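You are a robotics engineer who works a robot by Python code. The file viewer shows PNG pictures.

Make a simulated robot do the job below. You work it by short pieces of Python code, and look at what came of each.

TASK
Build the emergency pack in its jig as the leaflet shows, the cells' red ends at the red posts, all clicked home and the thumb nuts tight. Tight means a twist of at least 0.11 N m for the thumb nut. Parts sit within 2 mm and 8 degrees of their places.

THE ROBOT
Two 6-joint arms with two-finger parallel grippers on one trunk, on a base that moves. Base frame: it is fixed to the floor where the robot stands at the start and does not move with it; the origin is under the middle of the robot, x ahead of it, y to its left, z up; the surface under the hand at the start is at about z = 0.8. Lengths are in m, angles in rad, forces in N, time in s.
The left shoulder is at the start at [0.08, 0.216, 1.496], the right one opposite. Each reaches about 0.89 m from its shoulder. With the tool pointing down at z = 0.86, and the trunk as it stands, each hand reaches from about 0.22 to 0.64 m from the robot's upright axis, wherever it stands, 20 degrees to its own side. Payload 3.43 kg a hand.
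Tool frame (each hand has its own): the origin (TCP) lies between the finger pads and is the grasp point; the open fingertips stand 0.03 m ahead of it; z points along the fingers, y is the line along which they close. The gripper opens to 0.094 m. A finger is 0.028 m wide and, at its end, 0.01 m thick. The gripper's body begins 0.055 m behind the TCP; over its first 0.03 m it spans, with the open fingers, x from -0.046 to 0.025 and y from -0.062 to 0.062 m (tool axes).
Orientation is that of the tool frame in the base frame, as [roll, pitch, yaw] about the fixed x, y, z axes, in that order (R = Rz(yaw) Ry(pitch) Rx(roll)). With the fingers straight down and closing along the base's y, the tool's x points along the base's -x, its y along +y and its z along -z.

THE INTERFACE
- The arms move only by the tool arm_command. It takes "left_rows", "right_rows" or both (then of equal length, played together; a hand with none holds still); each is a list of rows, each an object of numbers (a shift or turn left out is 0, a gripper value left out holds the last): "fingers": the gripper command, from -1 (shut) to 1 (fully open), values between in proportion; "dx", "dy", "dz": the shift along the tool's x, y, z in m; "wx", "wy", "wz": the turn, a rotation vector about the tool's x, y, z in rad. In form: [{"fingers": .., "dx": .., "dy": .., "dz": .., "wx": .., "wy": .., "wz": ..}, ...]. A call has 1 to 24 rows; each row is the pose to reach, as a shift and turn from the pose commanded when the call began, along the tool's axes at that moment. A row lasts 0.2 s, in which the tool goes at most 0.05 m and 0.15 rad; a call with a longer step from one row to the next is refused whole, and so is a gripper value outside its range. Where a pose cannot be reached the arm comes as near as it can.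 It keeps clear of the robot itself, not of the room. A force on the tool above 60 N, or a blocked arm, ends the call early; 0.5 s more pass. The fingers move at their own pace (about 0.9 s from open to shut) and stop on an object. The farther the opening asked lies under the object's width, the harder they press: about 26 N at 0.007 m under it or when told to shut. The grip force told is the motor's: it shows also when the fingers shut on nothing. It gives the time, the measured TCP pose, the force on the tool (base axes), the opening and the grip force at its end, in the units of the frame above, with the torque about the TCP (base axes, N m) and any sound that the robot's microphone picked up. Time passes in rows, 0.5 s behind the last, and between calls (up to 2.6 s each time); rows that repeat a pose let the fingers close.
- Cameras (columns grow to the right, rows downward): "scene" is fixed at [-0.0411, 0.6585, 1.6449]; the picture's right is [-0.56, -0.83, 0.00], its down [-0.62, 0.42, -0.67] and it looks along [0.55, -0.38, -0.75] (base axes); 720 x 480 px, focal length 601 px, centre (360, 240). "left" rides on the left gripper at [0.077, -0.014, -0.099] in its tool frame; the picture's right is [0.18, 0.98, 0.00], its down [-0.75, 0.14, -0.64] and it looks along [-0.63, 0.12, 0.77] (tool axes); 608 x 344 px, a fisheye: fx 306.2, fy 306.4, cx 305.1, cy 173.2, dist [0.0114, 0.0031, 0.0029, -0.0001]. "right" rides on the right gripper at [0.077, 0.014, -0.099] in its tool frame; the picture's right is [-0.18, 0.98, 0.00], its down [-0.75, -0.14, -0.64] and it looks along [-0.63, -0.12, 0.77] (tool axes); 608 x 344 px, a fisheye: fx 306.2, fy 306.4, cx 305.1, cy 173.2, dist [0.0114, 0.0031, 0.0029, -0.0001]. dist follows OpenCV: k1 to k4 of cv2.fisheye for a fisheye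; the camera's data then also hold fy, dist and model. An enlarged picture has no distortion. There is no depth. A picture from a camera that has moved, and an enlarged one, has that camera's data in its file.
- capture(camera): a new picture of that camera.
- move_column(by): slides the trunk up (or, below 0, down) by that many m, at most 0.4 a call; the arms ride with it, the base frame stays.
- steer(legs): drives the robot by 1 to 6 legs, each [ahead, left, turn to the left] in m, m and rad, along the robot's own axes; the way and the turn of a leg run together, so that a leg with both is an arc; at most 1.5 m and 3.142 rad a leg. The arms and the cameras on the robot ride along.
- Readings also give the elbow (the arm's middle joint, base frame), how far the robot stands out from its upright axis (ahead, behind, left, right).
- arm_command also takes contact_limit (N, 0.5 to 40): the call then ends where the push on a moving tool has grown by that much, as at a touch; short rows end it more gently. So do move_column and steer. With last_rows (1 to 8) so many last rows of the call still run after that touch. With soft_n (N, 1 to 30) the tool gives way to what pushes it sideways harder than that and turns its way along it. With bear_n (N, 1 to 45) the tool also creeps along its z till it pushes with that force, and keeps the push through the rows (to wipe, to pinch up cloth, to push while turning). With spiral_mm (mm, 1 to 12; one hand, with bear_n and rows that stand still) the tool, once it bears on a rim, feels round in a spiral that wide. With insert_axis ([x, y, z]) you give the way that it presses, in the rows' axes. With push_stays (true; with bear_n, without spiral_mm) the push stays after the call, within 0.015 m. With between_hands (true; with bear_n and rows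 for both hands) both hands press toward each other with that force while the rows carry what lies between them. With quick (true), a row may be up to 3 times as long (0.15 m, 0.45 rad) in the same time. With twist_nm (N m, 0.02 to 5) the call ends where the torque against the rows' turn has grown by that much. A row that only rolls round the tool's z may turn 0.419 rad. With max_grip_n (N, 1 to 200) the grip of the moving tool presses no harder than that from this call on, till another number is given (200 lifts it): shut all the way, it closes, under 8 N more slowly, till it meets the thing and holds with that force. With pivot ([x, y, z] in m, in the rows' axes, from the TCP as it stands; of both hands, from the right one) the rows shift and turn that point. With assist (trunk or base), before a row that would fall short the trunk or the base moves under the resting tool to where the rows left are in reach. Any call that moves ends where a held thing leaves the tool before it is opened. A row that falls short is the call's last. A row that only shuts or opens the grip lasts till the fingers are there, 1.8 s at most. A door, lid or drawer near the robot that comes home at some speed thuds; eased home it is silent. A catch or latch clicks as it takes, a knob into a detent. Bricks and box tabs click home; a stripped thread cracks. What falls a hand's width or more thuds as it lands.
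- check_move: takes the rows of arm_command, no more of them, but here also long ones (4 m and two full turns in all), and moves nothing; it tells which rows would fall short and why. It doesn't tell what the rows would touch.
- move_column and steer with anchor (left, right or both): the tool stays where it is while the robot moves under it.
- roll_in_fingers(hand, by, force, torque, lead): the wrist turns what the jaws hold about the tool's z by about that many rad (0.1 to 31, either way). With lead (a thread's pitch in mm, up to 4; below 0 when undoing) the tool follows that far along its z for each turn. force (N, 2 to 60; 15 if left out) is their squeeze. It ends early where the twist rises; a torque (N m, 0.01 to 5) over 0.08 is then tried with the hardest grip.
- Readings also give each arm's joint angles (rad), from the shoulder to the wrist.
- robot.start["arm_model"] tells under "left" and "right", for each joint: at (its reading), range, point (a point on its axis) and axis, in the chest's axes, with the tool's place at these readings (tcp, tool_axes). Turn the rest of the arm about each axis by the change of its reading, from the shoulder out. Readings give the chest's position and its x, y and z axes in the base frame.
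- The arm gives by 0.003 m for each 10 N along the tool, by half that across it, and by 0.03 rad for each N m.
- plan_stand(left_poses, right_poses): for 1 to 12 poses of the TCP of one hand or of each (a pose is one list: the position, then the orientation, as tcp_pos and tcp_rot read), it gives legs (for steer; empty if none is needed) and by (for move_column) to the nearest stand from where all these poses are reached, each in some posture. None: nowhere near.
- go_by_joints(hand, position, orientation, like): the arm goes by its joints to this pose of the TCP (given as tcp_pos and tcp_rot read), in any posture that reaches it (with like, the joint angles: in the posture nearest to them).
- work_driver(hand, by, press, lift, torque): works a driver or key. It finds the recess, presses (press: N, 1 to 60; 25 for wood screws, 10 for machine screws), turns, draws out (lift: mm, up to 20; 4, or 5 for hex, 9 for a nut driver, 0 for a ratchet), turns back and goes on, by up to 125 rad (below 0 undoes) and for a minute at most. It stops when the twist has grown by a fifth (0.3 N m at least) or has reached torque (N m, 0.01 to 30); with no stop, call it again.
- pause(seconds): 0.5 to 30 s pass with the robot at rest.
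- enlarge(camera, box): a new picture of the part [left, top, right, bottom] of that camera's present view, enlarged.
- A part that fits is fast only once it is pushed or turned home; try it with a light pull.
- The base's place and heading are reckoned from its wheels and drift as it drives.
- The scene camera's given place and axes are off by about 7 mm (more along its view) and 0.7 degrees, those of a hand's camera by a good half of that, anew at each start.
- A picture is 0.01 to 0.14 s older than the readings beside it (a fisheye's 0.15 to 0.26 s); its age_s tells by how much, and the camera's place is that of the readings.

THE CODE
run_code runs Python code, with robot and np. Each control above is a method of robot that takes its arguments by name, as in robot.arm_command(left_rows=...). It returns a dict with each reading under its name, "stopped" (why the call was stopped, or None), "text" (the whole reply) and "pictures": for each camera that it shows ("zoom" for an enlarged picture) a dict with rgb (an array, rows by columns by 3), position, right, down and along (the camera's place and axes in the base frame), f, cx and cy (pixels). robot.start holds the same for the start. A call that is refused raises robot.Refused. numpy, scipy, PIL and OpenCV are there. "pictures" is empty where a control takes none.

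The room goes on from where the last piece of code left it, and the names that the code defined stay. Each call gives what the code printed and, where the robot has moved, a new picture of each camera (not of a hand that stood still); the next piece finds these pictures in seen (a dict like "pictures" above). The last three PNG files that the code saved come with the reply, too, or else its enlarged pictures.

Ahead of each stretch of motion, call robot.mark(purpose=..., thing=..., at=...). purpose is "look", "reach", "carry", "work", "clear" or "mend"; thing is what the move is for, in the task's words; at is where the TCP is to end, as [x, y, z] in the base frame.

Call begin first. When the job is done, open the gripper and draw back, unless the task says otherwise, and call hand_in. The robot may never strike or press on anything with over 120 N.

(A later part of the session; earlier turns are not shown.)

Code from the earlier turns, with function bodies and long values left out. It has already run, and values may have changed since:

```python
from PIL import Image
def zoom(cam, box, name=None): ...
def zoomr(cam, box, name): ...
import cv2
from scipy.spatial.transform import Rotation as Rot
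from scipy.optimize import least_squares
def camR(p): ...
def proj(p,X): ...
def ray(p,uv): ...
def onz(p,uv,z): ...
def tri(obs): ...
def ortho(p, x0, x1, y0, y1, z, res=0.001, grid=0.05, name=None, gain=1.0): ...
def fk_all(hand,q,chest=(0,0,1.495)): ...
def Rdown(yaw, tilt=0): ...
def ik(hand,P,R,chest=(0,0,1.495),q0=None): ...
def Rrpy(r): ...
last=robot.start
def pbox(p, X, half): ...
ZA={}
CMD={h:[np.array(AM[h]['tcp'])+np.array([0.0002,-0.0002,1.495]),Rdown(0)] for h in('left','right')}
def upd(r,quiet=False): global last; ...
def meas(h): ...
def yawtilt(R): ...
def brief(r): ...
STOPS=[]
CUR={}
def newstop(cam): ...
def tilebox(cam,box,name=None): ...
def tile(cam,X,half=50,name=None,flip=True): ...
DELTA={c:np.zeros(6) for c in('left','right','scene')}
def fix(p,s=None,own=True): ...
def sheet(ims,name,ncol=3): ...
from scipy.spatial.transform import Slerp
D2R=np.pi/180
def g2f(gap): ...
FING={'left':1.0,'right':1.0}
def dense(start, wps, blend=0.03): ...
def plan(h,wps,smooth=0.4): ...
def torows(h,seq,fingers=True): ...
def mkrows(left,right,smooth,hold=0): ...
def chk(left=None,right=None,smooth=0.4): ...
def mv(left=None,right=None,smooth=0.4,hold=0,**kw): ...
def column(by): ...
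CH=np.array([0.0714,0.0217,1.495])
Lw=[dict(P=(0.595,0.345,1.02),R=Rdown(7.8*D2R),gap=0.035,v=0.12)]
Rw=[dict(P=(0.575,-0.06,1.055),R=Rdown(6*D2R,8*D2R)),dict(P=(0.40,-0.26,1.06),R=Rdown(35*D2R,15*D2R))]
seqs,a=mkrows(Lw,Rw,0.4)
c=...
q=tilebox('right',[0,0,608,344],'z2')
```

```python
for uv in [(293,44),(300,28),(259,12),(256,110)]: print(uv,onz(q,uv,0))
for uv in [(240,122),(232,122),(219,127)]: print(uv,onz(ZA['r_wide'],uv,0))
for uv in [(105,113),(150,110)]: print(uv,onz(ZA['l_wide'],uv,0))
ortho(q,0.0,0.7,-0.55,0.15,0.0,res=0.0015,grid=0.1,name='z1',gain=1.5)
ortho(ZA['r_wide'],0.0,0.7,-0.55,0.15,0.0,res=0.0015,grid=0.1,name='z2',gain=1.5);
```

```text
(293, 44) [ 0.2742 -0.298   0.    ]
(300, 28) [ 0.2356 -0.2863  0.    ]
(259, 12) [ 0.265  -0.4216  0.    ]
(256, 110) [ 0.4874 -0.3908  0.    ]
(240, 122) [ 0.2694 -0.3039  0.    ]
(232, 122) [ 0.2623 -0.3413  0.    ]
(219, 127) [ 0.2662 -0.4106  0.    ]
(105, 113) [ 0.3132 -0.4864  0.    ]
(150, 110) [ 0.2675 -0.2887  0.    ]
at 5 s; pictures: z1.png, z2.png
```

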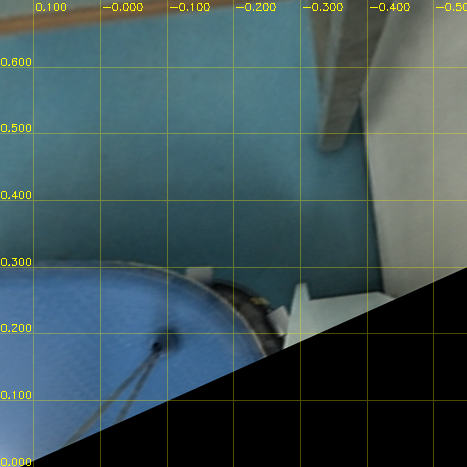

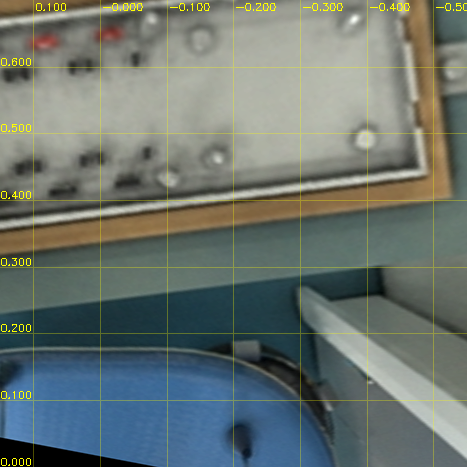

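```python
from scipy import ndimage as ndi
def opatch(p,X,half,res,yaw=0.0):
    n=int(half/res); a=np.arange(-n,n+1)*res
    ex=np.array([np.cos(yaw),np.sin(yaw),0]); ey=np.array([-np.sin(yaw),np.cos(yaw),0])
    G=np.asarray(X,float)-a[:,None,None]*ex-a[None,:,None]*ey
    uv=proj(p,G).astype(np.float32)
    im=cv2.remap(np.ascontiguousarray(p['rgb']),uv[...,0],uv[...,1],cv2.INTER_CUBIC,borderMode=cv2.BORDER_REPLICATE)
    return im,G
def find_disc(p,X,rad,search=0.005,rtol=0.25,res=None):
    res=res or rad/25
    im,G=opatch(p,X,rad*1.6+search,res)
    pix=np.linalg.norm(np.asarray(X)-p['position'])/p['f']
    f=ndi.gaussian_filter(im.astype(float),(max(1,0.6*pix/res),)*2+(0,))
    gr=np.gradient(f,axis=0); gc=np.gradient(f,axis=1)
    th=np.linspace(0,2*np.pi,48,endpoint=False); n=im.shape[0]//2; R=rad/res; S=int(search/res)
    best=(-1,)
    for Rk in R*np.array([1-rtol/2,1,1+rtol/2]):
        acc=0
        for t in th:
            dr,dc=int(round(Rk*np.cos(t))),int(round(Rk*np.sin(t)))
            sl=(slice(n-S+dr,n+S+1+dr),slice(n-S+dc,n+S+1+dc))
            g=np.linalg.norm(gr[sl]*np.cos(t)+gc[sl]*np.sin(t),axis=-1)
            acc=acc+np.sqrt(g)
        i=np.unravel_index(np.argmax(acc),acc.shape)
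        if acc[i]>best[0]: best=(acc[i],np.array(i)+n-S,Rk)
    c=best[1].astype(float); R=best[2]
    for tol in (0.2,0.12):
        rr=np.linspace(R*(1-tol),R*(1+tol),41); pts=[]
        for t in th:
            co=[c[0]+rr*np.cos(t),c[1]+rr*np.sin(t)]
            g=np.sqrt(sum((ndi.map_coordinates(gr[...,k],co,order=1)*np.cos(t)+ndi.map_coordinates(gc[...,k],co,order=1)*np.sin(t))**2 for k in range(3)))
            k=np.argmax(g); pts.append([co[0][k],co[1][k]])
        pts=np.array(pts)
        s=least_squares(lambda x:np.linalg.norm(pts-x[:2],axis=1)-x[2],[*c,R],loss='cauchy',f_scale=0.02*R)
        c=s.x[:2];R=s.x[2]
    W=np.asarray(X,float)+np.array([(n-c[0])*res,(n-c[1])*res,0])
    v=im.copy(); cv2.circle(v,(int(c[1]*16),int(c[0]*16)),int(R*16),(255,0,255),1,cv2.LINE_AA,4)
    k=int(R*1.9); v=cv2.getRectSubPix(v,(2*k,2*k),(float(c[1]),float(c[0])))
    return W,R*res,np.median(np.abs(s.fun))*res,cv2.resize(v,(120,120))
LM=dict(nutA=[(0.548,0.222,0.811),0.002],nutB=[(0.523,0.300,0.811),0.002],nutC=[(0.486,0.352,0.811),0.002],nutD=[(0.415,0.465,0.811),0.002],
 shN=[(0.5795,0.3277,0.8159),0.0024],shF=[(0.646,0.258,0.8159),0.0024],pcbN=[(0.594,0.195,0.816),0.0024],pcbF=[(0.660,0.130,0.816),0.0024],
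 covP=[(0.7238,0.3529,0.8287),0.003],covN=[(0.695,0.275,0.8287),0.0023],covF=[(0.76,0.283,0.8287),0.0023],pink=[(0.6057,0.4241,0.8164),0.0024],white=[(0.6653,0.4287,0.8209),0.0024])
for b in ([70,0,270,170],[200,0,400,170],[350,0,550,200]): tilebox('left',b)
for b in ([300,30,410,130],[180,10,310,130],[400,50,500,150]): tilebox('right',b)
for b in ([285,195,405,275],[230,150,350,230],[190,210,310,290]): tilebox('scene',b)
sheet([t['rgb'] for t in CUR['left']['tiles'][-3:]],'z1')
sheet([t['rgb'] for t in CUR['right']['tiles'][-3:]],'z2')
Image.fromarray(CUR['scene']['tiles'][-3]['rgb']).save('z3.png')
for n in ('shN','shF','pcbN','pcbF','nutA','covN','covF','covP','pink','white'): tile('left',LM[n][0])
```

```text
at 5 s; pictures: z1.png, z2.png, z3.png
```

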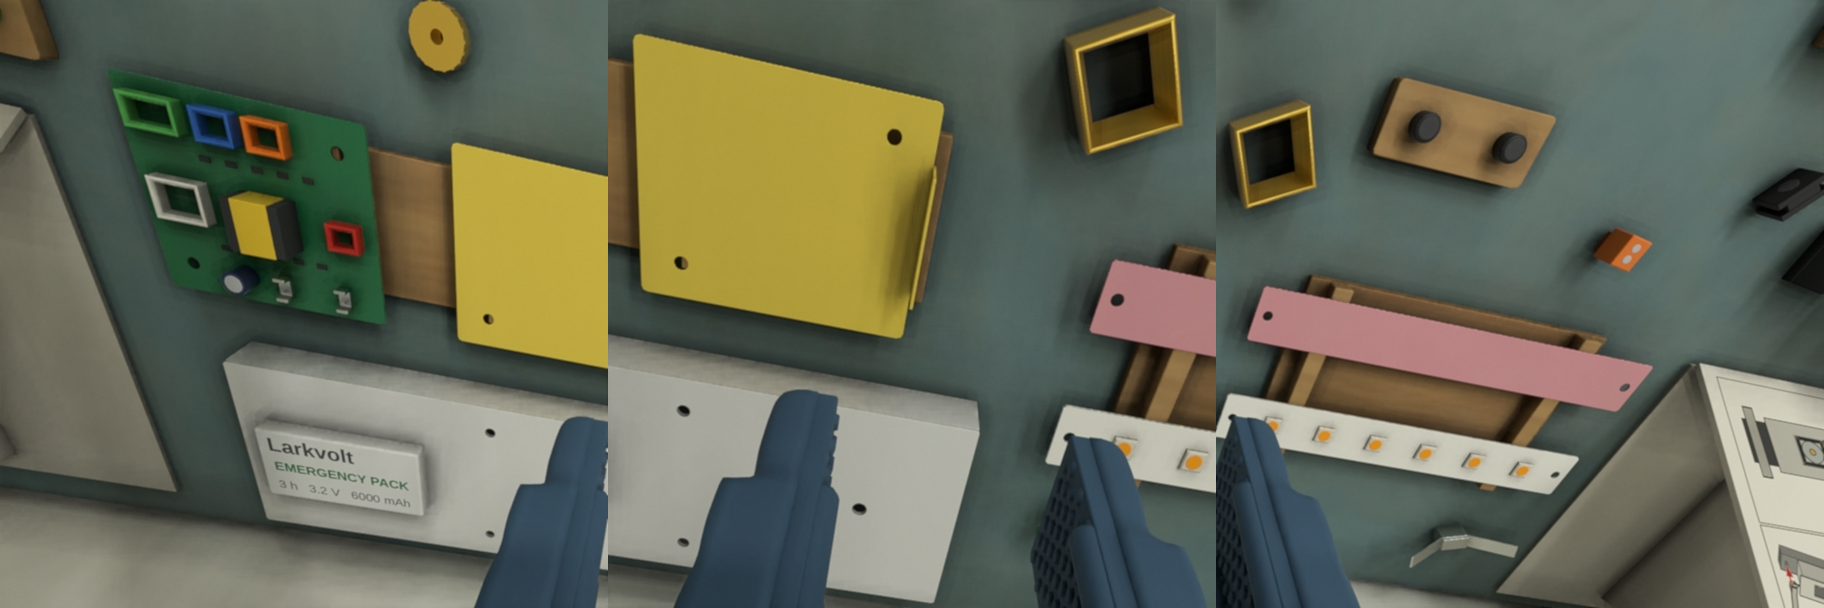

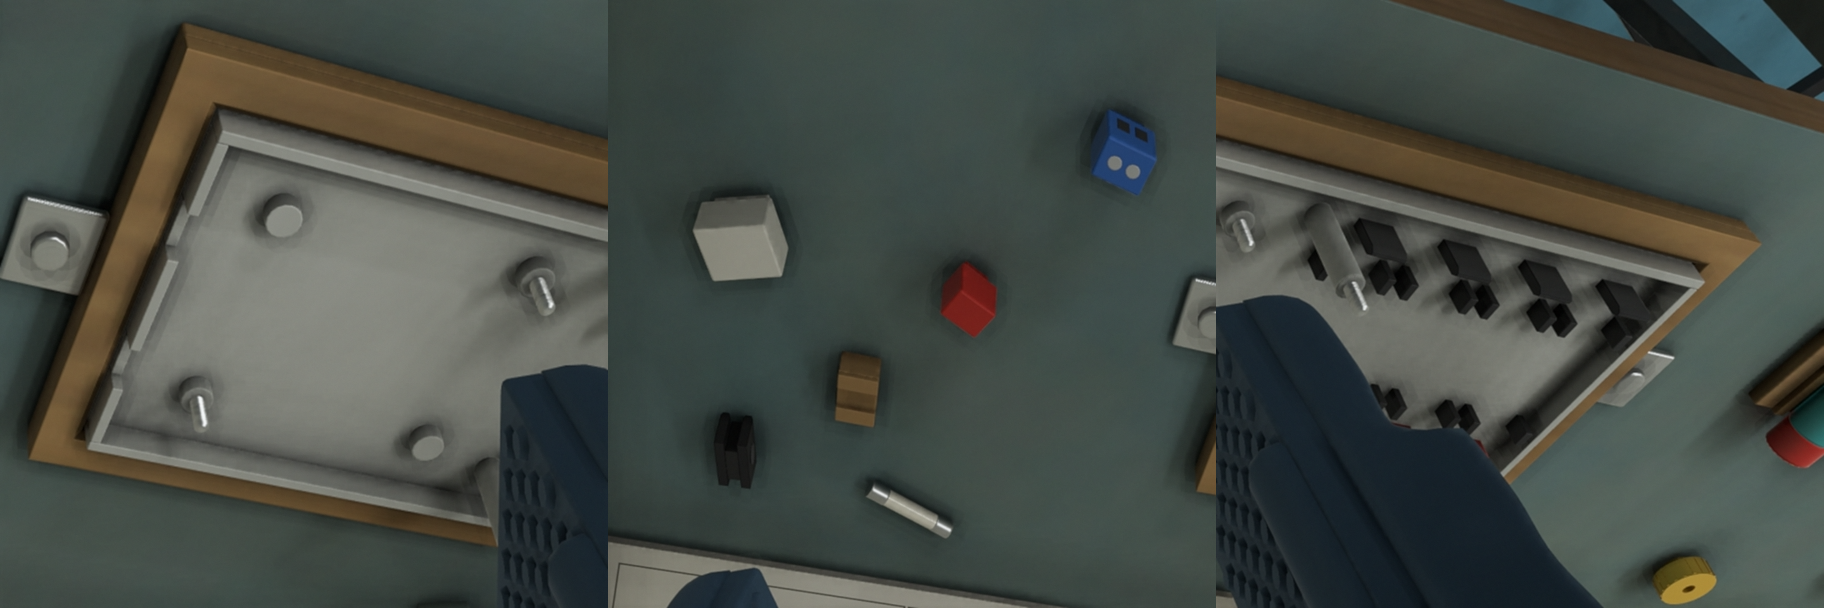

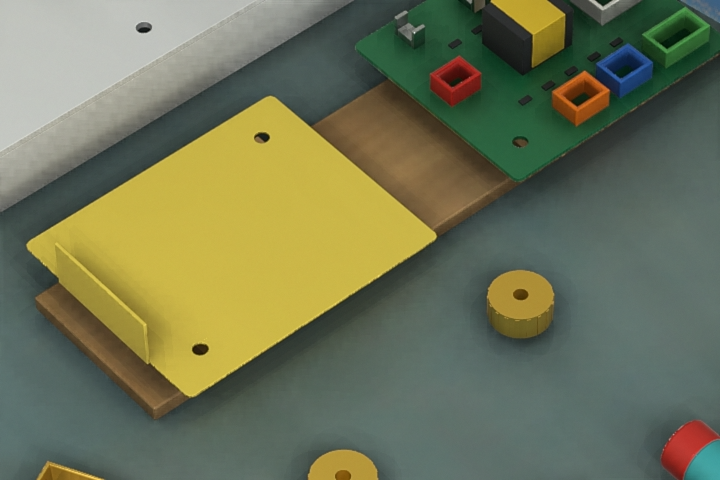

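```python
robot.mark(purpose='mend',thing='right forearm off the door frame',at=[0.406,-0.206,1.058])
c0=np.array(last['chest position'])
r=robot.steer(legs=[[0,0.045,0]])
for h in CMD: CMD[h][0]=CMD[h][0]+[0,0.045,0]
upd(r); print(r['chest axes'], r['robot x, y, heading'])
```

```text
t 6.2 stopped: None
  left [0.5916 0.396  1.0183] ypr [ 8.11  0.34 -0.21] d_cmd mm [-0.9  6.5 -0.4] F [-1.2, 0.9, -0.6] T [0.0, -0.02, -0.03] gap 0.0348 grip 0.0
  right [ 0.405  -0.2022  1.0601] ypr [ 34.07 -15.01   0.09] d_cmd mm [-0.7  4.1  1.8] F [-1.0, 0.1, 0.3] T [-0.04, 0.0, 0.02] gap 0.0938 grip 0.1
   | chest position: [0.0689, 0.0736, 1.4955]
   | stops so far: 1
[[1.0, 0.0023, -0.0003], [-0.0023, 1.0, -0.0045], [0.0003, 0.0045, 1.0]] [0.0661, 0.0692, -0.0]
at 6 s; pictures: scene, right, left
```

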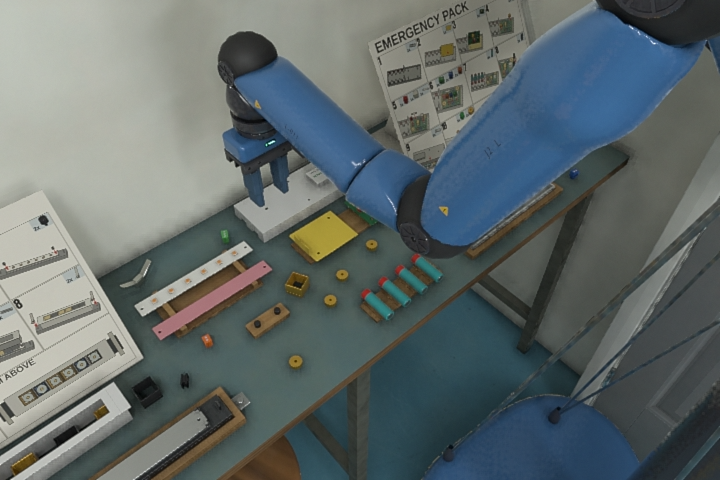

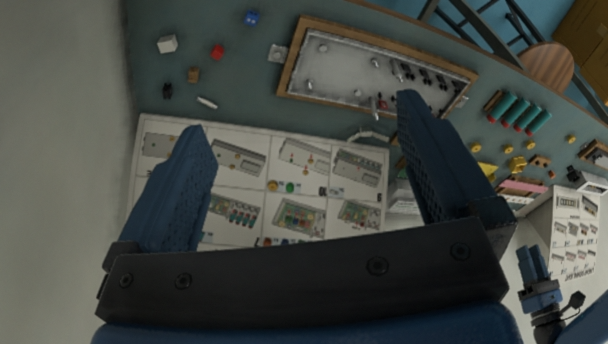

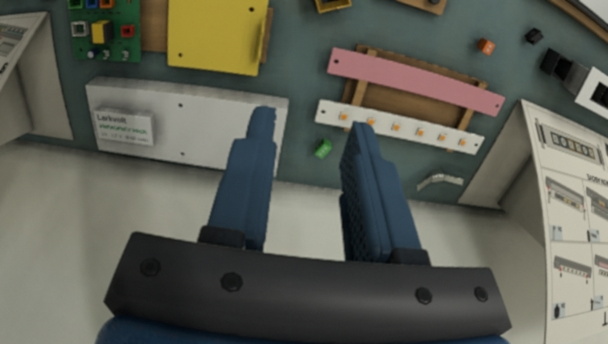

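```python
for c in('left','right','scene'): newstop(c)
for h in('left','right'):
    s=CUR[h];p=s['raw']; print(h,p['position'], seen[h]['position'], s['R'].T@(p['position']-s['P']),p['age_s'])
for b in ([50,0,250,170],[170,0,370,170],[300,0,520,200]): tilebox('left',b)
for b in ([265,10,385,120],[140,5,280,120],[370,30,480,130]): tilebox('right',b)
for n in ('shN','shF','pcbN','pcbF','covN','covF','pink','white'): tile('left',LM[n][0])
OBS=[]  # (name, stop id, tile, uv)
def best_tile(s,X,margin=15):
    bt=None
    for t in s['tiles']:
        uv=proj(fix(t),X); H,W=t['rgb'].shape[:2]
        if margin<uv[0]<W-margin and margin<uv[1]<H-margin and (bt is None or t['f']>bt['f']*1.05): bt=t
    return bt
def detect(stops,names,search=0.005,name='z1'):
    ims=[];out=[]
    for s in stops:
        for n in names:
            t=best_tile(s,LM[n][0])
            if t is None or t['f']<700: continue
            p=fix(t); W,R,e,im=find_disc(p,LM[n][0],LM[n][1],search)
            im=im.copy(); cv2.putText(im,'%d %d %s'%(len(out),s['id'],n),(2,12),cv2.FONT_HERSHEY_SIMPLEX,0.42,(255,0,0),1)
            cv2.putText(im,'%.2f %.2f'%(R*1000,e*1000),(2,116),cv2.FONT_HERSHEY_SIMPLEX,0.42,(255,0,0),1)
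            ims.append(im); out.append((n,s['id'],t,proj(p,W),W))
    if ims: sheet(ims,name,12)
    return out
print([(s['id'],s['cam'],len(s['tiles'])) for s in STOPS])
cand=detect([s for s in STOPS if s['cam']=='left'],list(LM),0.007)
for i,c in enumerate(cand): print(i,c[0],c[1],c[4])
```

```text
left [0.5181 0.3714 1.1199] [0.5181 0.3714 1.1199] [ 0.0768 -0.0143 -0.1011] 0.235
right [ 0.3145 -0.2464  1.136 ] [ 0.3145 -0.2464  1.136 ] [ 0.0767  0.0142 -0.0991] 0.184
[(0, 'left', 5), (1, 'right', 3), (2, 'scene', 5), (3, 'left', 14), (4, 'right', 4), (5, 'scene', 4), (6, 'left', 11), (7, 'right', 3), (8, 'scene', 0)]
0 nutC 0 [0.4885 0.3534 0.811 ]
1 covP 0 [0.7234 0.3574 0.8287]
2 pink 0 [0.6078 0.4252 0.8164]
3 white 0 [0.6645 0.4331 0.8209]
4 nutA 3 [0.5532 0.2233 0.811 ]
5 shN 3 [0.579  0.3293 0.8159]
6 shF 3 [0.6452 0.265  0.8159]
7 pcbN 3 [0.5969 0.1976 0.816 ]
8 pcbF 3 [0.6632 0.1345 0.816 ]
9 covP 3 [0.7229 0.358  0.8287]
10 covN 3 [0.699  0.2774 0.8287]
11 covF 3 [0.7669 0.2865 0.8287]
12 pink 3 [0.6049 0.4271 0.8164]
13 white 3 [0.6637 0.4338 0.8209]
14 nutA 6 [0.5508 0.2288 0.811 ]
15 shN 6 [0.582  0.3337 0.8159]
16 shF 6 [0.6468 0.2567 0.8159]
17 pcbN 6 [0.5997 0.1883 0.816 ]
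18 pcbF 6 [0.6601 0.1276 0.816 ]
19 covP 6 [0.7237 0.3565 0.8287]
20 covN 6 [0.6959 0.2819 0.8287]
21 covF 6 [0.7642 0.2898 0.8287]
22 pink 6 [0.6067 0.4296 0.8164]
23 white 6 [0.661  0.4358 0.8209]
at 6 s; pictures: z1.png
```

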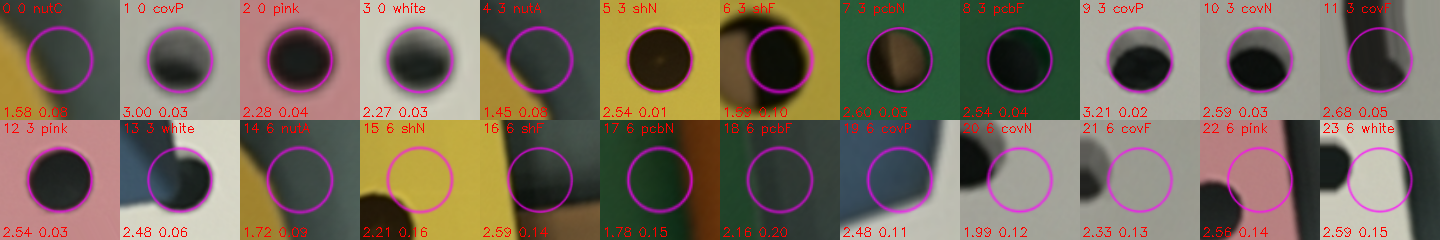

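```python
for h in CMD:
    P,R=meas(h); CMD[h][0]=P.copy()
robot.mark(purpose='reach',thing='yellow insulating sheet',at=[0.605,0.35,0.85])
r=column(-0.125); print(r['chest axes'], r['robot x, y, heading'])
for c in('left','right'): 
    s=newstop(c);p=s['raw']; print(c,p['position'], s['R'].T@(p['position']-s['P']),p['age_s'])
```

```text
t 8.3 stopped: None
  left [0.591  0.3913 0.8946] ypr [ 8.11  0.34 -0.03] d_cmd mm [-0.6 -4.7  1.3] F [0.2, -1.2, -1.1] T [0.02, -0.02, 0.0] gap 0.0348 grip 0.1
  right [ 0.4051 -0.2065  0.9339] ypr [ 33.9  -15.24   0.32] d_cmd mm [ 0.1 -4.3 -1.2] F [0.3, 0.1, -0.5] T [-0.01, 0.01, -0.01] gap 0.0938 grip 0.1
   | chest position: [0.069, 0.0654, 1.3714]
   | stops so far: 1
[[1.0, 0.0018, -0.0001], [-0.0018, 1.0, 0.0], [0.0001, 0.0, 1.0]] [0.0707, 0.0615, -0.0]
left [0.5184 0.3663 0.9959] [ 0.076  -0.0146 -0.1008] 0.237
right [ 0.314  -0.2518  1.0108] [ 0.0771  0.0138 -0.1006] 0.185
at 8 s; pictures: scene, right, left
```

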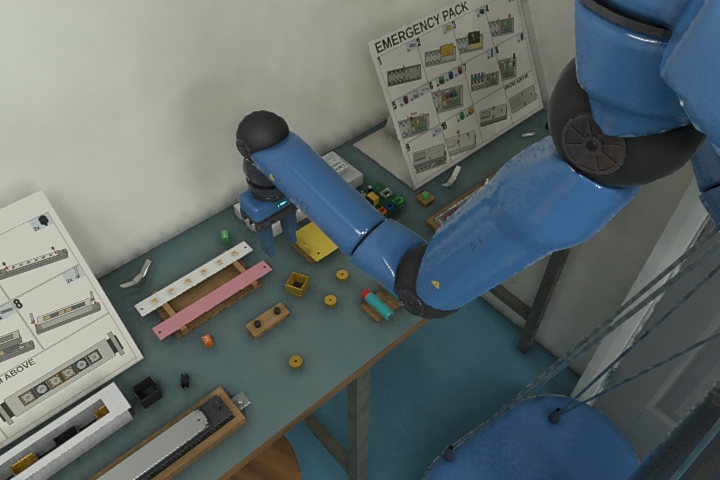

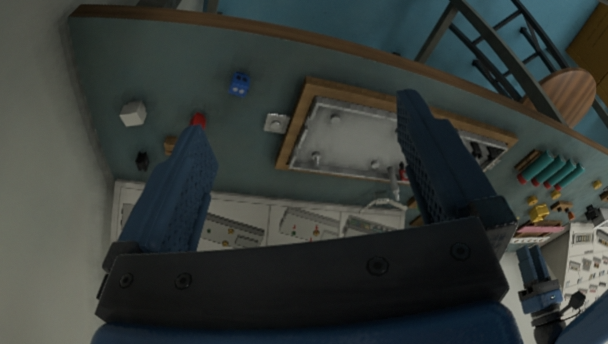

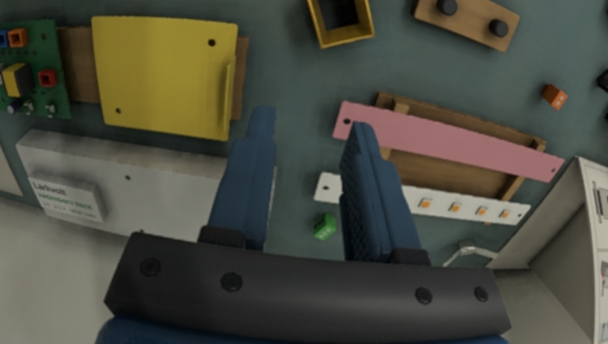

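```python
for h in CMD:
    P,R=meas(h); CMD[h]=[P.copy(),R.copy()]
for n,X in dict(shN=(0.579,0.3293,0.8159),shF=(0.6445,0.2655,0.8159),pcbN=(0.5969,0.1976,0.816),pcbF=(0.6632,0.1345,0.816),covP=(0.7229,0.358,0.8287),covN=(0.699,0.2774,0.8287),pink=(0.6049,0.4271,0.8164),white=(0.6637,0.4335,0.8209)).items(): LM[n][0]=np.array(X); LM[n][1]=0.0025
LM['covP'][1]=0.0032
s3=STOPS[3]; s0=STOPS[0]
LM['nutA'][0]=onz(s3['tiles'][1],(437,37),0.811)
LM['covF'][0]=onz(s3['tiles'][2],(683-608,542),0.8287)
LM['nutB'][0]=onz(s0['tiles'][0],(407,107),0.811); LM['nutC'][0]=onz(s0['tiles'][0],(509,47),0.811)
t=s3['tiles'][3]
LM['pink2']=[onz(t,(1624-1216,387),0.8164),0.0025]; LM['white2']=[onz(t,(1554-1216,475),0.8209),0.0025]
for i,uv in enumerate([(1324,436),(1375,444),(1425,453),(1473,462),(1521,470)]): LM['led%d'%(i+2)]=[onz(t,(uv[0]-1216,uv[1]),0.823),0.0032]
LM['led1']=[2*LM['led2'][0]-LM['led3'][0],0.0032]
for n in LM: print(n,LM[n][0])
for n in ('shN','shF','covN','pink','white','led4','led6','pink2'): tile('left',LM[n][0])
for b in ([100,0,280,180],[0,0,130,200]): tilebox('left',b)
for b in ([265,60,405,190],[110,60,270,180],[440,110,540,200]): tilebox('right',b)
cand=detect([s for s in STOPS if s['cam']=='left' and s['id']!=6],list(LM),0.004)
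for i,c in enumerate(cand): print(i,c[0],c[1],c[4])
Image.fromarray(CUR['left']['tiles'][-2]['rgb']).save('z2.png')
Image.fromarray(CUR['right']['tiles'][0]['rgb']).save('z3.png')
```

```text
nutA [0.5458 0.2324 0.811 ]
nutB [0.5189 0.3163 0.811 ]
nutC [0.4828 0.3637 0.811 ]
nutD (0.415, 0.465, 0.811)
shN [0.579  0.3293 0.8159]
shF [0.6445 0.2655 0.8159]
pcbN [0.5969 0.1976 0.816 ]
pcbF [0.6632 0.1345 0.816 ]
covP [0.7229 0.358  0.8287]
covN [0.699  0.2774 0.8287]
covF [0.7667 0.2866 0.8287]
pink [0.6049 0.4271 0.8164]
white [0.6637 0.4335 0.8209]
pink2 [0.5766 0.6369 0.8164]
white2 [0.6363 0.6408 0.8209]
led2 [0.6566 0.4894 0.823 ]
led3 [0.6517 0.5209 0.823 ]
led4 [0.6475 0.553  0.823 ]
led5 [0.6436 0.5847 0.823 ]
led6 [0.639  0.6165 0.823 ]
led1 [0.6615 0.4579 0.823 ]
0 nutC 0 [0.483  0.3637 0.811 ]
1 covP 0 [0.7235 0.3574 0.8287]
2 pink 0 [0.6078 0.4252 0.8164]
3 white 0 [0.6645 0.4331 0.8209]
4 led2 0 [0.6577 0.4883 0.823 ]
5 led3 0 [0.6536 0.5202 0.823 ]
6 led4 0 [0.6495 0.5521 0.823 ]
7 led5 0 [0.6454 0.5841 0.823 ]
8 led6 0 [0.6436 0.6123 0.823 ]
9 led1 0 [0.6618 0.4565 0.823 ]
10 nutA 3 [0.5458 0.2321 0.811 ]
11 shN 3 [0.579  0.3293 0.8159]
12 shF 3 [0.645  0.2663 0.8159]
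13 pcbN 3 [0.5969 0.1976 0.816 ]
14 pcbF 3 [0.6632 0.1345 0.816 ]
15 covP 3 [0.7229 0.358  0.8287]
16 covN 3 [0.699  0.2774 0.8287]
17 covF 3 [0.7668 0.2865 0.8287]
18 pink 3 [0.6049 0.4271 0.8164]
19 white 3 [0.6637 0.4338 0.8209]
20 led2 3 [0.6564 0.4893 0.823 ]
21 led1 3 [0.6607 0.4573 0.823 ]
22 shN 9 [0.5808 0.3279 0.8159]
23 shF 9 [0.647  0.2645 0.8159]
24 covN 9 [0.7002 0.2767 0.8287]
25 covF 9 [0.7678 0.2858 0.8287]
26 pink 9 [0.6071 0.4264 0.8164]
27 white 9 [0.665  0.433  0.8209]
28 pink2 9 [0.5792 0.6388 0.8164]
29 white2 9 [0.6379 0.6405 0.8209]
30 led3 9 [0.6537 0.5205 0.823 ]
31 led4 9 [0.6495 0.5526 0.823 ]
32 led5 9 [0.6454 0.5847 0.823 ]
33 led6 9 [0.6412 0.6169 0.823 ]
34 led1 9 [0.6651 0.4572 0.823 ]
at 8 s; pictures: z1.png, z2.png, z3.png
```

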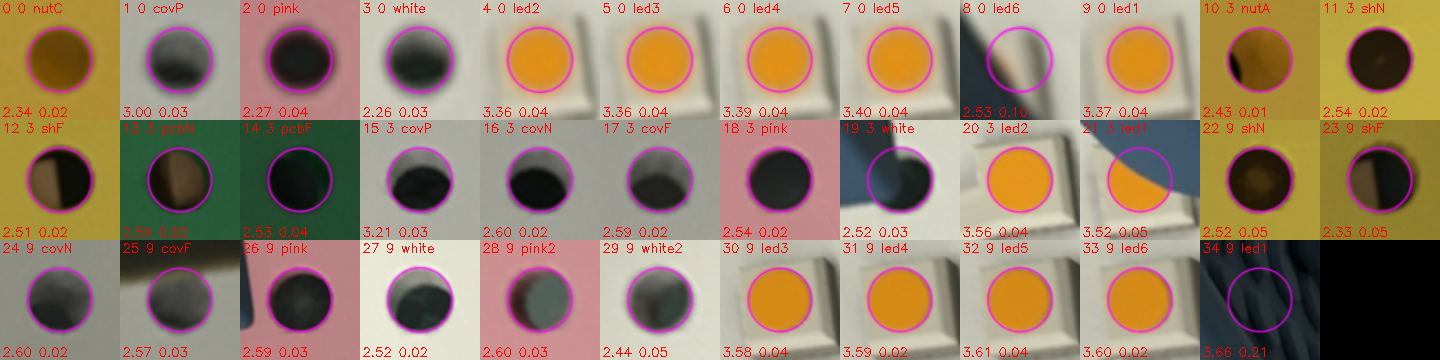

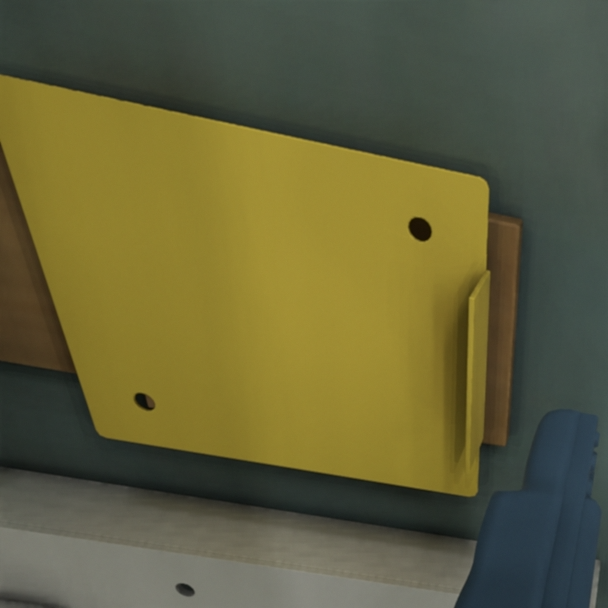

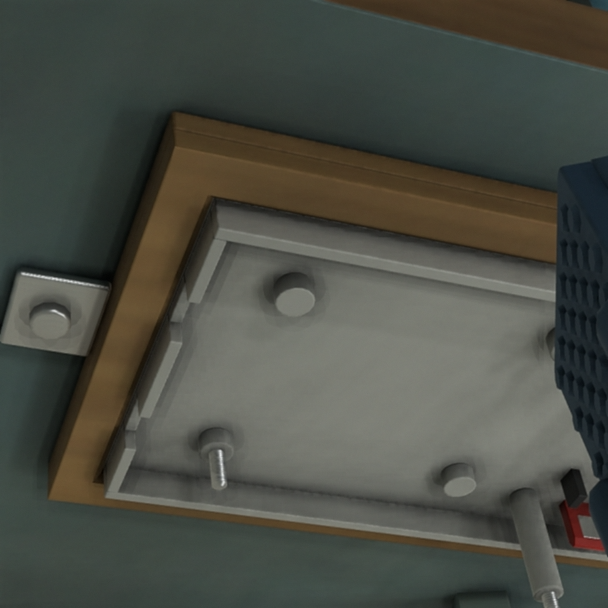

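```python
good=[0,1,2,3,4,5,6,7,9,10,11,12,13,14,15,16,17,18,20,22,24,25,26,27,28,30,31,32,33]
OBS=[cand[i][:4] for i in good]
fa=tilebox('left',[215,90,315,190]); fb=tilebox('left',[320,100,420,200])
sheet([fa['rgb'],fb['rgb']],'z1')
sheet([STOPS[0]['tiles'][0]['rgb'],STOPS[0]['tiles'][3]['rgb']],'z2')
```

```text
at 8 s; pictures: z1.png, z2.png
```

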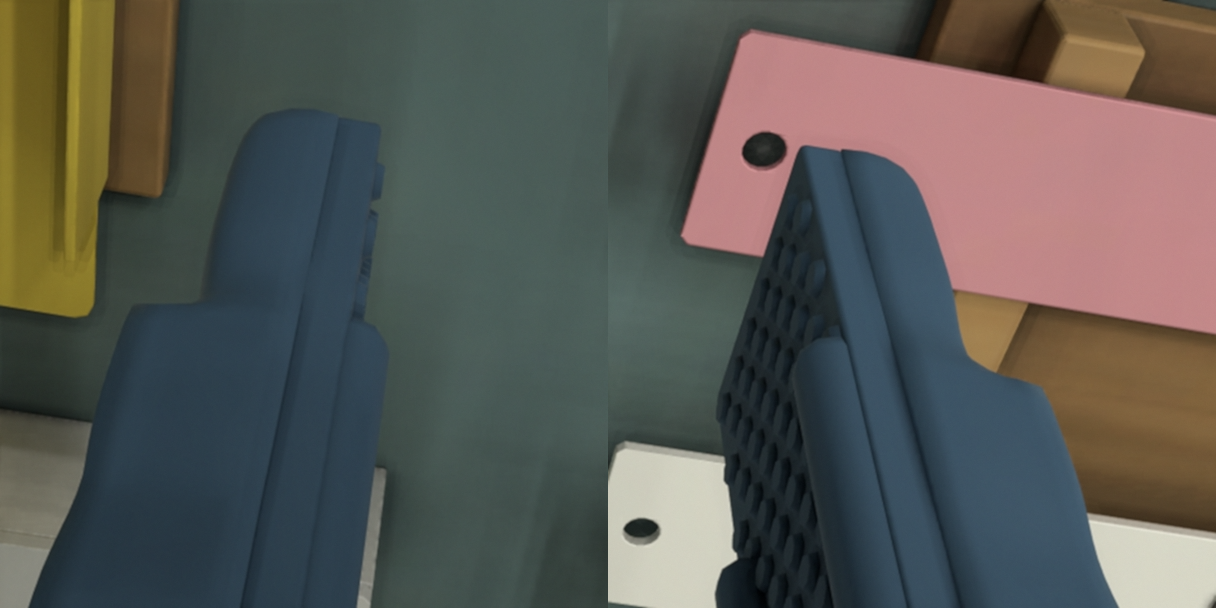

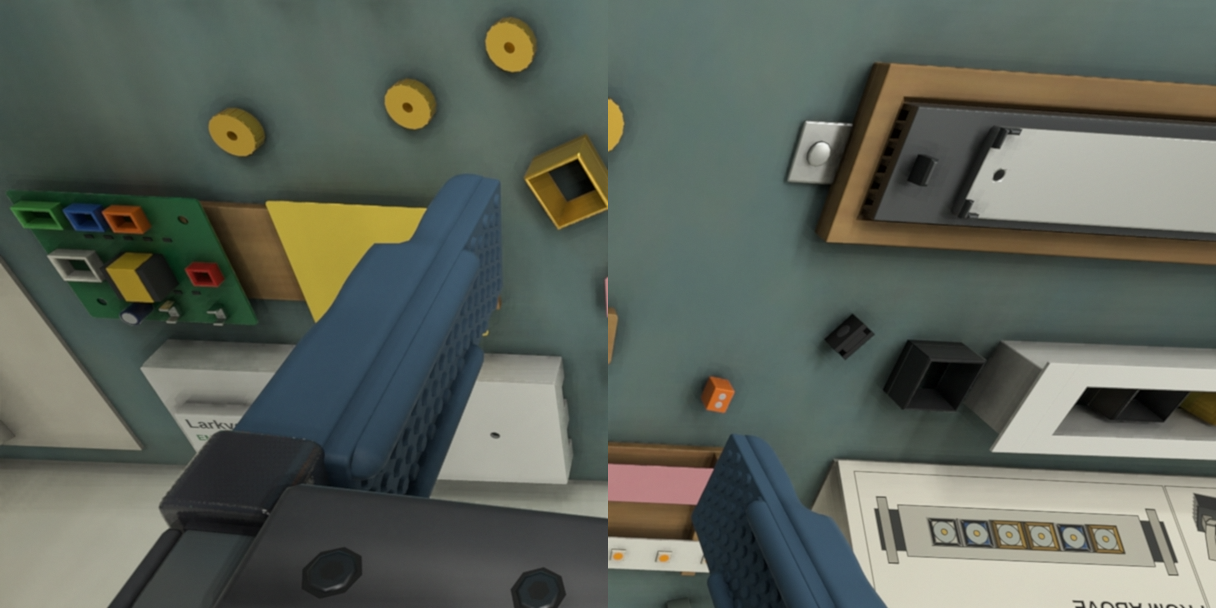

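```python
from scipy.sparse import lil_matrix
MS={h:[] for h in('left','right')}
def mrep(h):
    L=[(s['R'].T@(s['raw']['position']-s['P']),s['R'].T@camR(s['raw'])) for s in STOPS if s['cam']==h]
    return np.mean([l[0] for l in L],0), Rot.from_matrix([l[1] for l in L]).mean().as_matrix()
def toolcam(p,h,d=None,M=None):
    # picture p's camera in its tool frame
    t,R=M or MREP[h]; d=DELTA[h] if d is None else d
    q=dict(p); q['position']=t+R@d[:3]; q['right'],q['down'],q['along']=(R@Rot.from_rotvec(d[3:]).as_matrix()).T; return q
FOBS=[('left',fa,(380,125),0.0348,1,-1),('left',fb,(194,147),0.0348,1,1),('left',fb,(109,414),0.0348,-1,1),
      ('left',STOPS[0]['tiles'][0],(500,181),0.0943,1,-1),('left',STOPS[0]['tiles'][0],(500,289),0.0943,-1,-1),('left',STOPS[0]['tiles'][3],(123,435),0.0943,1,1),('left',STOPS[0]['tiles'][3],(86,513),0.0943,-1,1)]
for i,s in enumerate(STOPS):
    s['sig']=(0.0004,0.0007)
    if i<=8: s['sig']=(0.003,0.003)
    if s['cam']=='scene': s['sig']=(1e-6,1e-6)
FP=np.array([0.0135,0.0005])
def qproj(t,Pc,Rc,X):
    Y=(X-Pc)@Rc; return np.array([t['f']*Y[0]/Y[2]+t['cx'],t['f']*Y[1]/Y[2]+t['cy']])
def BA(verbose=True,zprior=0.01):
    global MREP,FP
    MREP={h:mrep(h) for h in('left','right')}
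    names=sorted({o[0] for o in OBS}); sids=sorted({o[1] for o in OBS}); cams=['left','right','scene']
    iL={n:20+6*len(sids)+3*i for i,n in enumerate(names)}; iS={s:20+6*i for i,s in enumerate(sids)}; iC={c:6*i for i,c in enumerate(cams)}
    x0=np.r_[np.concatenate([DELTA[c] for c in cams]),FP,np.concatenate([STOPS[s].get('eps',np.zeros(6)) for s in sids]),np.concatenate([LM[n][0] for n in names])]
    L0={n:np.array(LM[n][0],float) for n in names}
    R0={s:camR(STOPS[s]['raw']) for s in sids}
    def res(x,detail=False):
        out=[];pose={}
        for s in sids:
            d=x[iC[STOPS[s]['cam']]:][:6]+x[iS[s]:][:6]
            pose[s]=(STOPS[s]['raw']['position']+R0[s]@d[:3],R0[s]@Rot.from_rotvec(d[3:]).as_matrix())
        det=[]
        for o in OBS:
            n,s,t,uv=o[:4]; e=qproj(t,*pose[s],x[iL[n]:][:3])-uv; sg=o[4] if len(o)>4 else 0.8
            out.append(e/sg); det.append((n,s,e))
        for h,t,uv,gap,sx,sy in FOBS:
            q=toolcam(t,h,x[iC[h]:][:6]); e=proj(q,np.array([sx*x[18],sy*(gap/2+x[19]),0.03]))-uv
            out.append(e/(2.0*t['f']/1800+0.8)); det.append(('finger',h,e))
        for c in cams: out.append(x[iC[c]:][:6]/(np.r_[[0.003]*3,[0.005]*3]*(2.5 if c=='scene' else 1)))
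        out.append((x[18:20]-[0.0135,0.0005])/0.002)
        for s in sids: out.append(x[iS[s]:][:6]/np.repeat(STOPS[s]['sig'],3))
        for n in names: out.append((x[iL[n]:][:3]-L0[n])/[0.1,0.1,zprior])
        return det if detail else np.concatenate(out)
    m=len(res(x0)); S=lil_matrix((m,len(x0)),dtype=int); k=0
    for o in OBS:
        n,s=o[:2]
        for a,l in((iL[n],3),(iS[s],6),(iC[STOPS[s]['cam']],6)): S[k:k+2,a:a+l]=1
        k+=2
    for f in FOBS: S[k:k+2,iC[f[0]]:iC[f[0]]+6]=1; S[k:k+2,18:20]=1; k+=2
    for j in range(len(x0)): S[k+j,j]=1
    from scipy.optimize._numdiff import approx_derivative, group_columns
    grp=group_columns(S); x=x0.copy()
    for it in range(8):
        r=res(x); J=approx_derivative(res,x,method='2-point',abs_step=1e-7,sparsity=(S,grp)).toarray()
        w=np.ones(m); w[:k]=1/np.sqrt(1+(r[:k]/3)**2) if it>1 else 1
        A=(J*w[:,None]); H=A.T@A; dx=-np.linalg.solve(H,A.T@(r*w)); x=x+dx
        if np.abs(dx).max()<2e-6 and it>2: break
    sd=np.sqrt(np.diag(np.linalg.inv(H)))
    for c in cams: DELTA[c]=x[iC[c]:][:6].copy()
    FP=x[18:20].copy()
    for s in sids: STOPS[s]['eps']=x[iS[s]:][:6].copy()
    for n in names: LM[n][0]=x[iL[n]:][:3].copy()
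    if verbose:
        for c in cams: print(c,'delta',np.round(DELTA[c]*1000,2),'sd',np.round(sd[iC[c]:][:6]*1000,2))
        print('finger',FP*1000)
        for h in MREP: print(h,'cam in tool',toolcam({},h)['position']*1000)
        if verbose>1:
            for s in sids: print('stop',s,STOPS[s]['cam'],np.round(STOPS[s]['eps']*1000,2))
            for n in names: print(n,np.round(LM[n][0]*1000,2),np.round(sd[iL[n]:][:3]*1000,2))
        D=res(x,True); print('rms',np.sqrt(np.mean([d[2]**2 for d in D if d[0]!='finger'])),'big:',[(d[0],d[1],np.round(d[2],1)) for d in D if np.abs(d[2]).max()>2.5])
BA(2)
```

```text
left delta [-2.37 -6.66  1.02  2.08 -2.13  0.47] sd [0.67 0.7  1.07 4.5  4.21 2.85]
right delta [0. 0. 0. 0. 0. 0.] sd [3. 3. 3. 5. 5. 5.]
scene delta [0. 0. 0. 0. 0. 0.] sd [ 7.5  7.5  7.5 12.5 12.5 12.5]
finger [13.9359  1.1244]
left cam in tool [ 81.1159 -17.2331 -95.6274]
right cam in tool [  76.5072   14.2348 -100.0734]
stop 0 left [-1.07  0.93  0.77 -0.25 -0.42 -1.48]
stop 3 left [-0.38  0.26  1.83  0.11 -0.51  0.96]
stop 9 left [ 0.03  0.01 -0.08 -0.04  0.04  0.02]
covF [761.62 282.08 825.  ] [3.22 1.3  2.42]
covN [694.43 273.26 825.29] [2.36 1.31 2.31]
covP [717.93 352.9  825.65] [3.08 0.72 3.1 ]
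led1 [653.76 450.99 822.92] [9.37 1.35 9.96]
led2 [652.7  482.83 819.71] [1.81 1.54 2.3 ]
led3 [648.5  514.41 819.69] [1.75 1.85 2.19]
led4 [644.39 546.   819.72] [1.71 2.17 2.19]
led5 [640.32 577.71 819.68] [1.7  2.5  2.22]
led6 [633.98 604.89 822.8 ] [ 7.07 14.37  9.87]
nutA [542.45 229.69 811.  ] [ 1.2   3.19 10.  ]
nutC [478.38 359.85 810.99] [3.45 2.58 9.99]
pcbF [657.15 133.76 815.98] [4.86 6.5  9.97]
pcbN [592.43 195.73 816.  ] [2.7  4.38 9.99]
pink [600.65 420.35 816.8 ] [1.27 0.88 2.3 ]
pink2 [574.04 626.48 816.23] [ 3.48 15.08  9.88]
shF [639.65 262.95 815.88] [4.23 2.15 9.99]
shN [575.19 324.85 815.83] [1.05 0.73 2.41]
white [659.71 428.05 817.47] [2.15 1.08 2.56]
rms 0.04751177711859869 big: [('finger', 'left', array([ 0.6, -7.8])), ('finger', 'left', array([-3.2,  6. ]))]
at 8 s; pictures: none, as the robot has not moved
```

```python
def T(sid,i): return fix(STOPS[sid]['tiles'][i])
def vert(p,uv,X):
    # height where the ray through uv passes the upright line through X
    d=ray(p,uv); s=((np.array(X[:2])-p['position'][:2])@d[:2])/(d[:2]@d[:2]); return p['position']+s*d
t=tile('left',(0.60,0.342,0.825),45,'z1'); print(len(CUR['left']['tiles']))
im,G=opatch(T(9,8),(0.61,0.30,0.816),0.065,0.00015); Image.fromarray(im).save('z2.png')
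print(tri([(T(4,1),(283,218)),(T(10,0),(295,301))]),tri([(T(4,1),(427,445)),(T(10,0),(460,486))]),tri([(T(4,1),(202,425)),(T(10,0),(219,483))]))
```

```text
13
(array([ 0.4778, -0.1378,  0.8168]), [array([1.1, 0.3]), array([-1.2, -0.4])]) (array([ 0.5238, -0.0621,  0.8166]), [array([1.7, 0.1]), array([-1.7, -0.2])]) (array([ 0.5343, -0.1298,  0.8253]), [array([0.2, 0.1]), array([-0.2, -0.1])])
at 8 s; pictures: z1.png, z2.png
```

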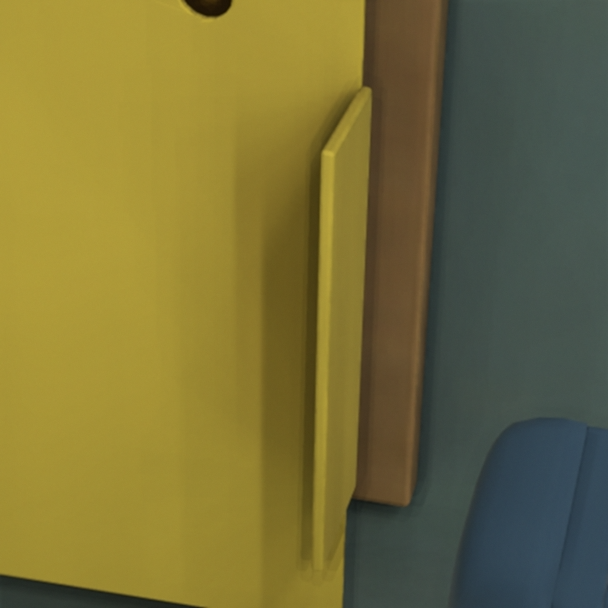

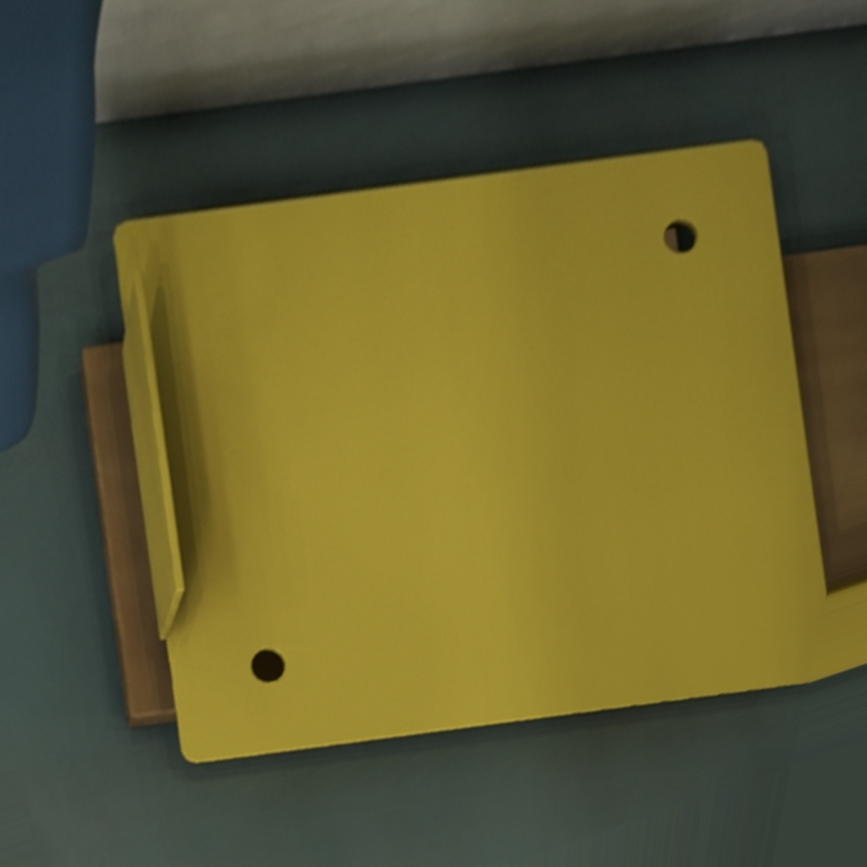

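```python
p=fix(t)
fb_=onz(p,(366,88),0.8155); ft=vert(p,(328,152),fb_); ff=onz(p,(318,567),ft[2]); print(fb_,ft,ff,np.degrees(np.arctan2(*(ff-ft)[[1,0]])),np.linalg.norm(ff-ft))
FLAP=(ft+ff)/2; print(FLAP)
def segd(a,b,c):
    a,b=a[:2],b[:2]; u=np.clip((c-a)@(b-a)/((b-a)@(b-a)+1e-12),0,1); return np.linalg.norm(a+u*(b-a)-c)
def clear_r(P,R,q0=None):
    ch=np.array(last['chest position']); q,e,el=ik('right',np.array(P),R,ch,q0 if q0 is not None else last['right_joint angles'])
    pts=fk_all('right',q,ch)[2]; C=np.array([0.275,-0.295])
    wall=lambda X:(X[1]-(-0.388+(X[0]-0.49)*0.125))*0.992
    body=[np.array(P)+R@np.array(v) for v in [(-0.046,0.066,-0.06),(-0.046,-0.066,-0.06),(0.028,0.066,-0.06),(0.028,-0.066,-0.06),(0.1,0.034,-0.1),(0.1,-0.006,-0.1)]]
    return dict(ikerr=round(e,4),q=np.round(q,2),fore=round(segd(pts[3],pts[5],C),3),elbow=round(np.linalg.norm(pts[3][:2]-C),3),wrist_wall=round(wall(pts[5]),3),body_wall=round(min(wall(b) for b in body),3),body_frame=round(min(np.linalg.norm(b[:2]-C) for b in body),3))
print(clear_r(*CMD['right']))
for P,y,tl in [((0.44,-0.29,0.93),20,5),((0.45,-0.285,0.925),20,0),((0.46,-0.285,0.925),15,0),((0.47,-0.285,0.92),15,0)]:
    print(P,clear_r(P,Rdown(y*D2R,tl*D2R)))
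```

```text
[0.5795 0.3405 0.8155] [0.5795 0.3405 0.8332] [0.6223 0.3463 0.8332] 7.710757356637218 0.04320405733348369
[0.6009 0.3434 0.8332]
{'ikerr': np.float64(0.0), 'q': array([ 0.39, -0.29,  0.  ,  2.35,  0.24, -1.91, -0.88]), 'fore': np.float64(0.086), 'elbow': np.float64(0.254), 'wrist_wall': np.float64(0.165), 'body_wall': np.float64(0.112), 'body_frame': np.float64(0.035)}
(0.44, -0.29, 0.93) {'ikerr': np.float64(0.0057), 'q': array([ 0.49, -0.07,  0.  ,  2.15,  0.07, -2.01, -0.8 ]), 'fore': np.float64(0.069), 'elbow': np.float64(0.18), 'wrist_wall': np.float64(0.101), 'body_wall': np.float64(0.032), 'body_frame': np.float64(0.052)}
(0.45, -0.285, 0.925) {'ikerr': np.float64(0.0149), 'q': array([ 0.42, -0.04,  0.  ,  2.08, -0.  , -2.01, -0.77]), 'fore': np.float64(0.081), 'elbow': np.float64(0.171), 'wrist_wall': np.float64(0.111), 'body_wall': np.float64(0.037), 'body_frame': np.float64(0.07)}
(0.46, -0.285, 0.925) {'ikerr': np.float64(0.0144), 'q': array([ 0.41, -0.01,  0.  ,  2.05, -0.  , -2.01, -0.67]), 'fore': np.float64(0.083), 'elbow': np.float64(0.163), 'wrist_wall': np.float64(0.109), 'body_wall': np.float64(0.037), 'body_frame': np.float64(0.081)}
(0.47, -0.285, 0.92) {'ikerr': np.float64(0.0102), 'q': array([ 0.4 ,  0.02,  0.  ,  2.01, -0.  , -2.01, -0.66]), 'fore': np.float64(0.085), 'elbow': np.float64(0.154), 'wrist_wall': np.float64(0.107), 'body_wall': np.float64(0.035), 'body_frame': np.float64(0.091)}
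at 8 s; pictures: none, as the robot has not moved
```

```python
YS=7.4*D2R
Lw=[dict(P=(0.6009,0.3434,0.880),R=Rdown(YS),gap=0.022,v=0.1),dict(P=(0.6009,0.3434,0.8535),v=0.06)]
Rw=[dict(P=(0.445,-0.285,0.915),R=Rdown(20*D2R,5*D2R),gap=0.03,v=0.1)]
print(clear_r(Rw[0]['P'],Rw[0]['R']))
def safe_mv(left=None,right=None,smooth=0.4,hold=2,**kw):
    seqs,a=mkrows(left,right,smooth,hold); c=robot.check_move(**a)['text']
    if 'every row is in reach' not in c: print('NOT MOVED',c); return None
    r=mv(left,right,smooth,hold,**kw)
    for h,w in(('left',left),('right',right)):
        if w: newstop(h)['sig']=(0.0004,0.0007)
    return r
robot.mark(purpose='reach',thing='yellow insulating sheet',at=[0.6009,0.3434,0.8535])
r=safe_mv(Lw,Rw)
```

```text
{'ikerr': np.float64(0.0), 'q': array([ 0.47, -0.07,  0.  ,  2.11,  0.07, -1.98, -0.79]), 'fore': np.float64(0.072), 'elbow': np.float64(0.18), 'wrist_wall': np.float64(0.104), 'body_wall': np.float64(0.036), 'body_frame': np.float64(0.057)}
t 11.0 stopped: None
  left [0.6011 0.3444 0.8544] ypr [ 7.2   0.17 -0.26] d_cmd mm [0.2 1.  0.9] F [0.5, 0.7, 0.1] T [0.0, -0.03, -0.01] gap 0.0222 grip 0.0
  right [ 0.4446 -0.2833  0.9158] ypr [19.92 -4.93  0.03] d_cmd mm [-0.4  1.7  0.8] F [0.8, -0.9, 0.2] T [0.01, 0.02, 0.0] gap 0.0302 grip 0.1
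   | left joints allow a turn about the tool's z of: [2.967, -2.967]
   | right joints allow a turn about the tool's z of: [3.665, -2.094]
   | chest position: [0.0691, 0.0653, 1.3714]
   | stops so far: 1
at 11 s; pictures: scene, right, left
```

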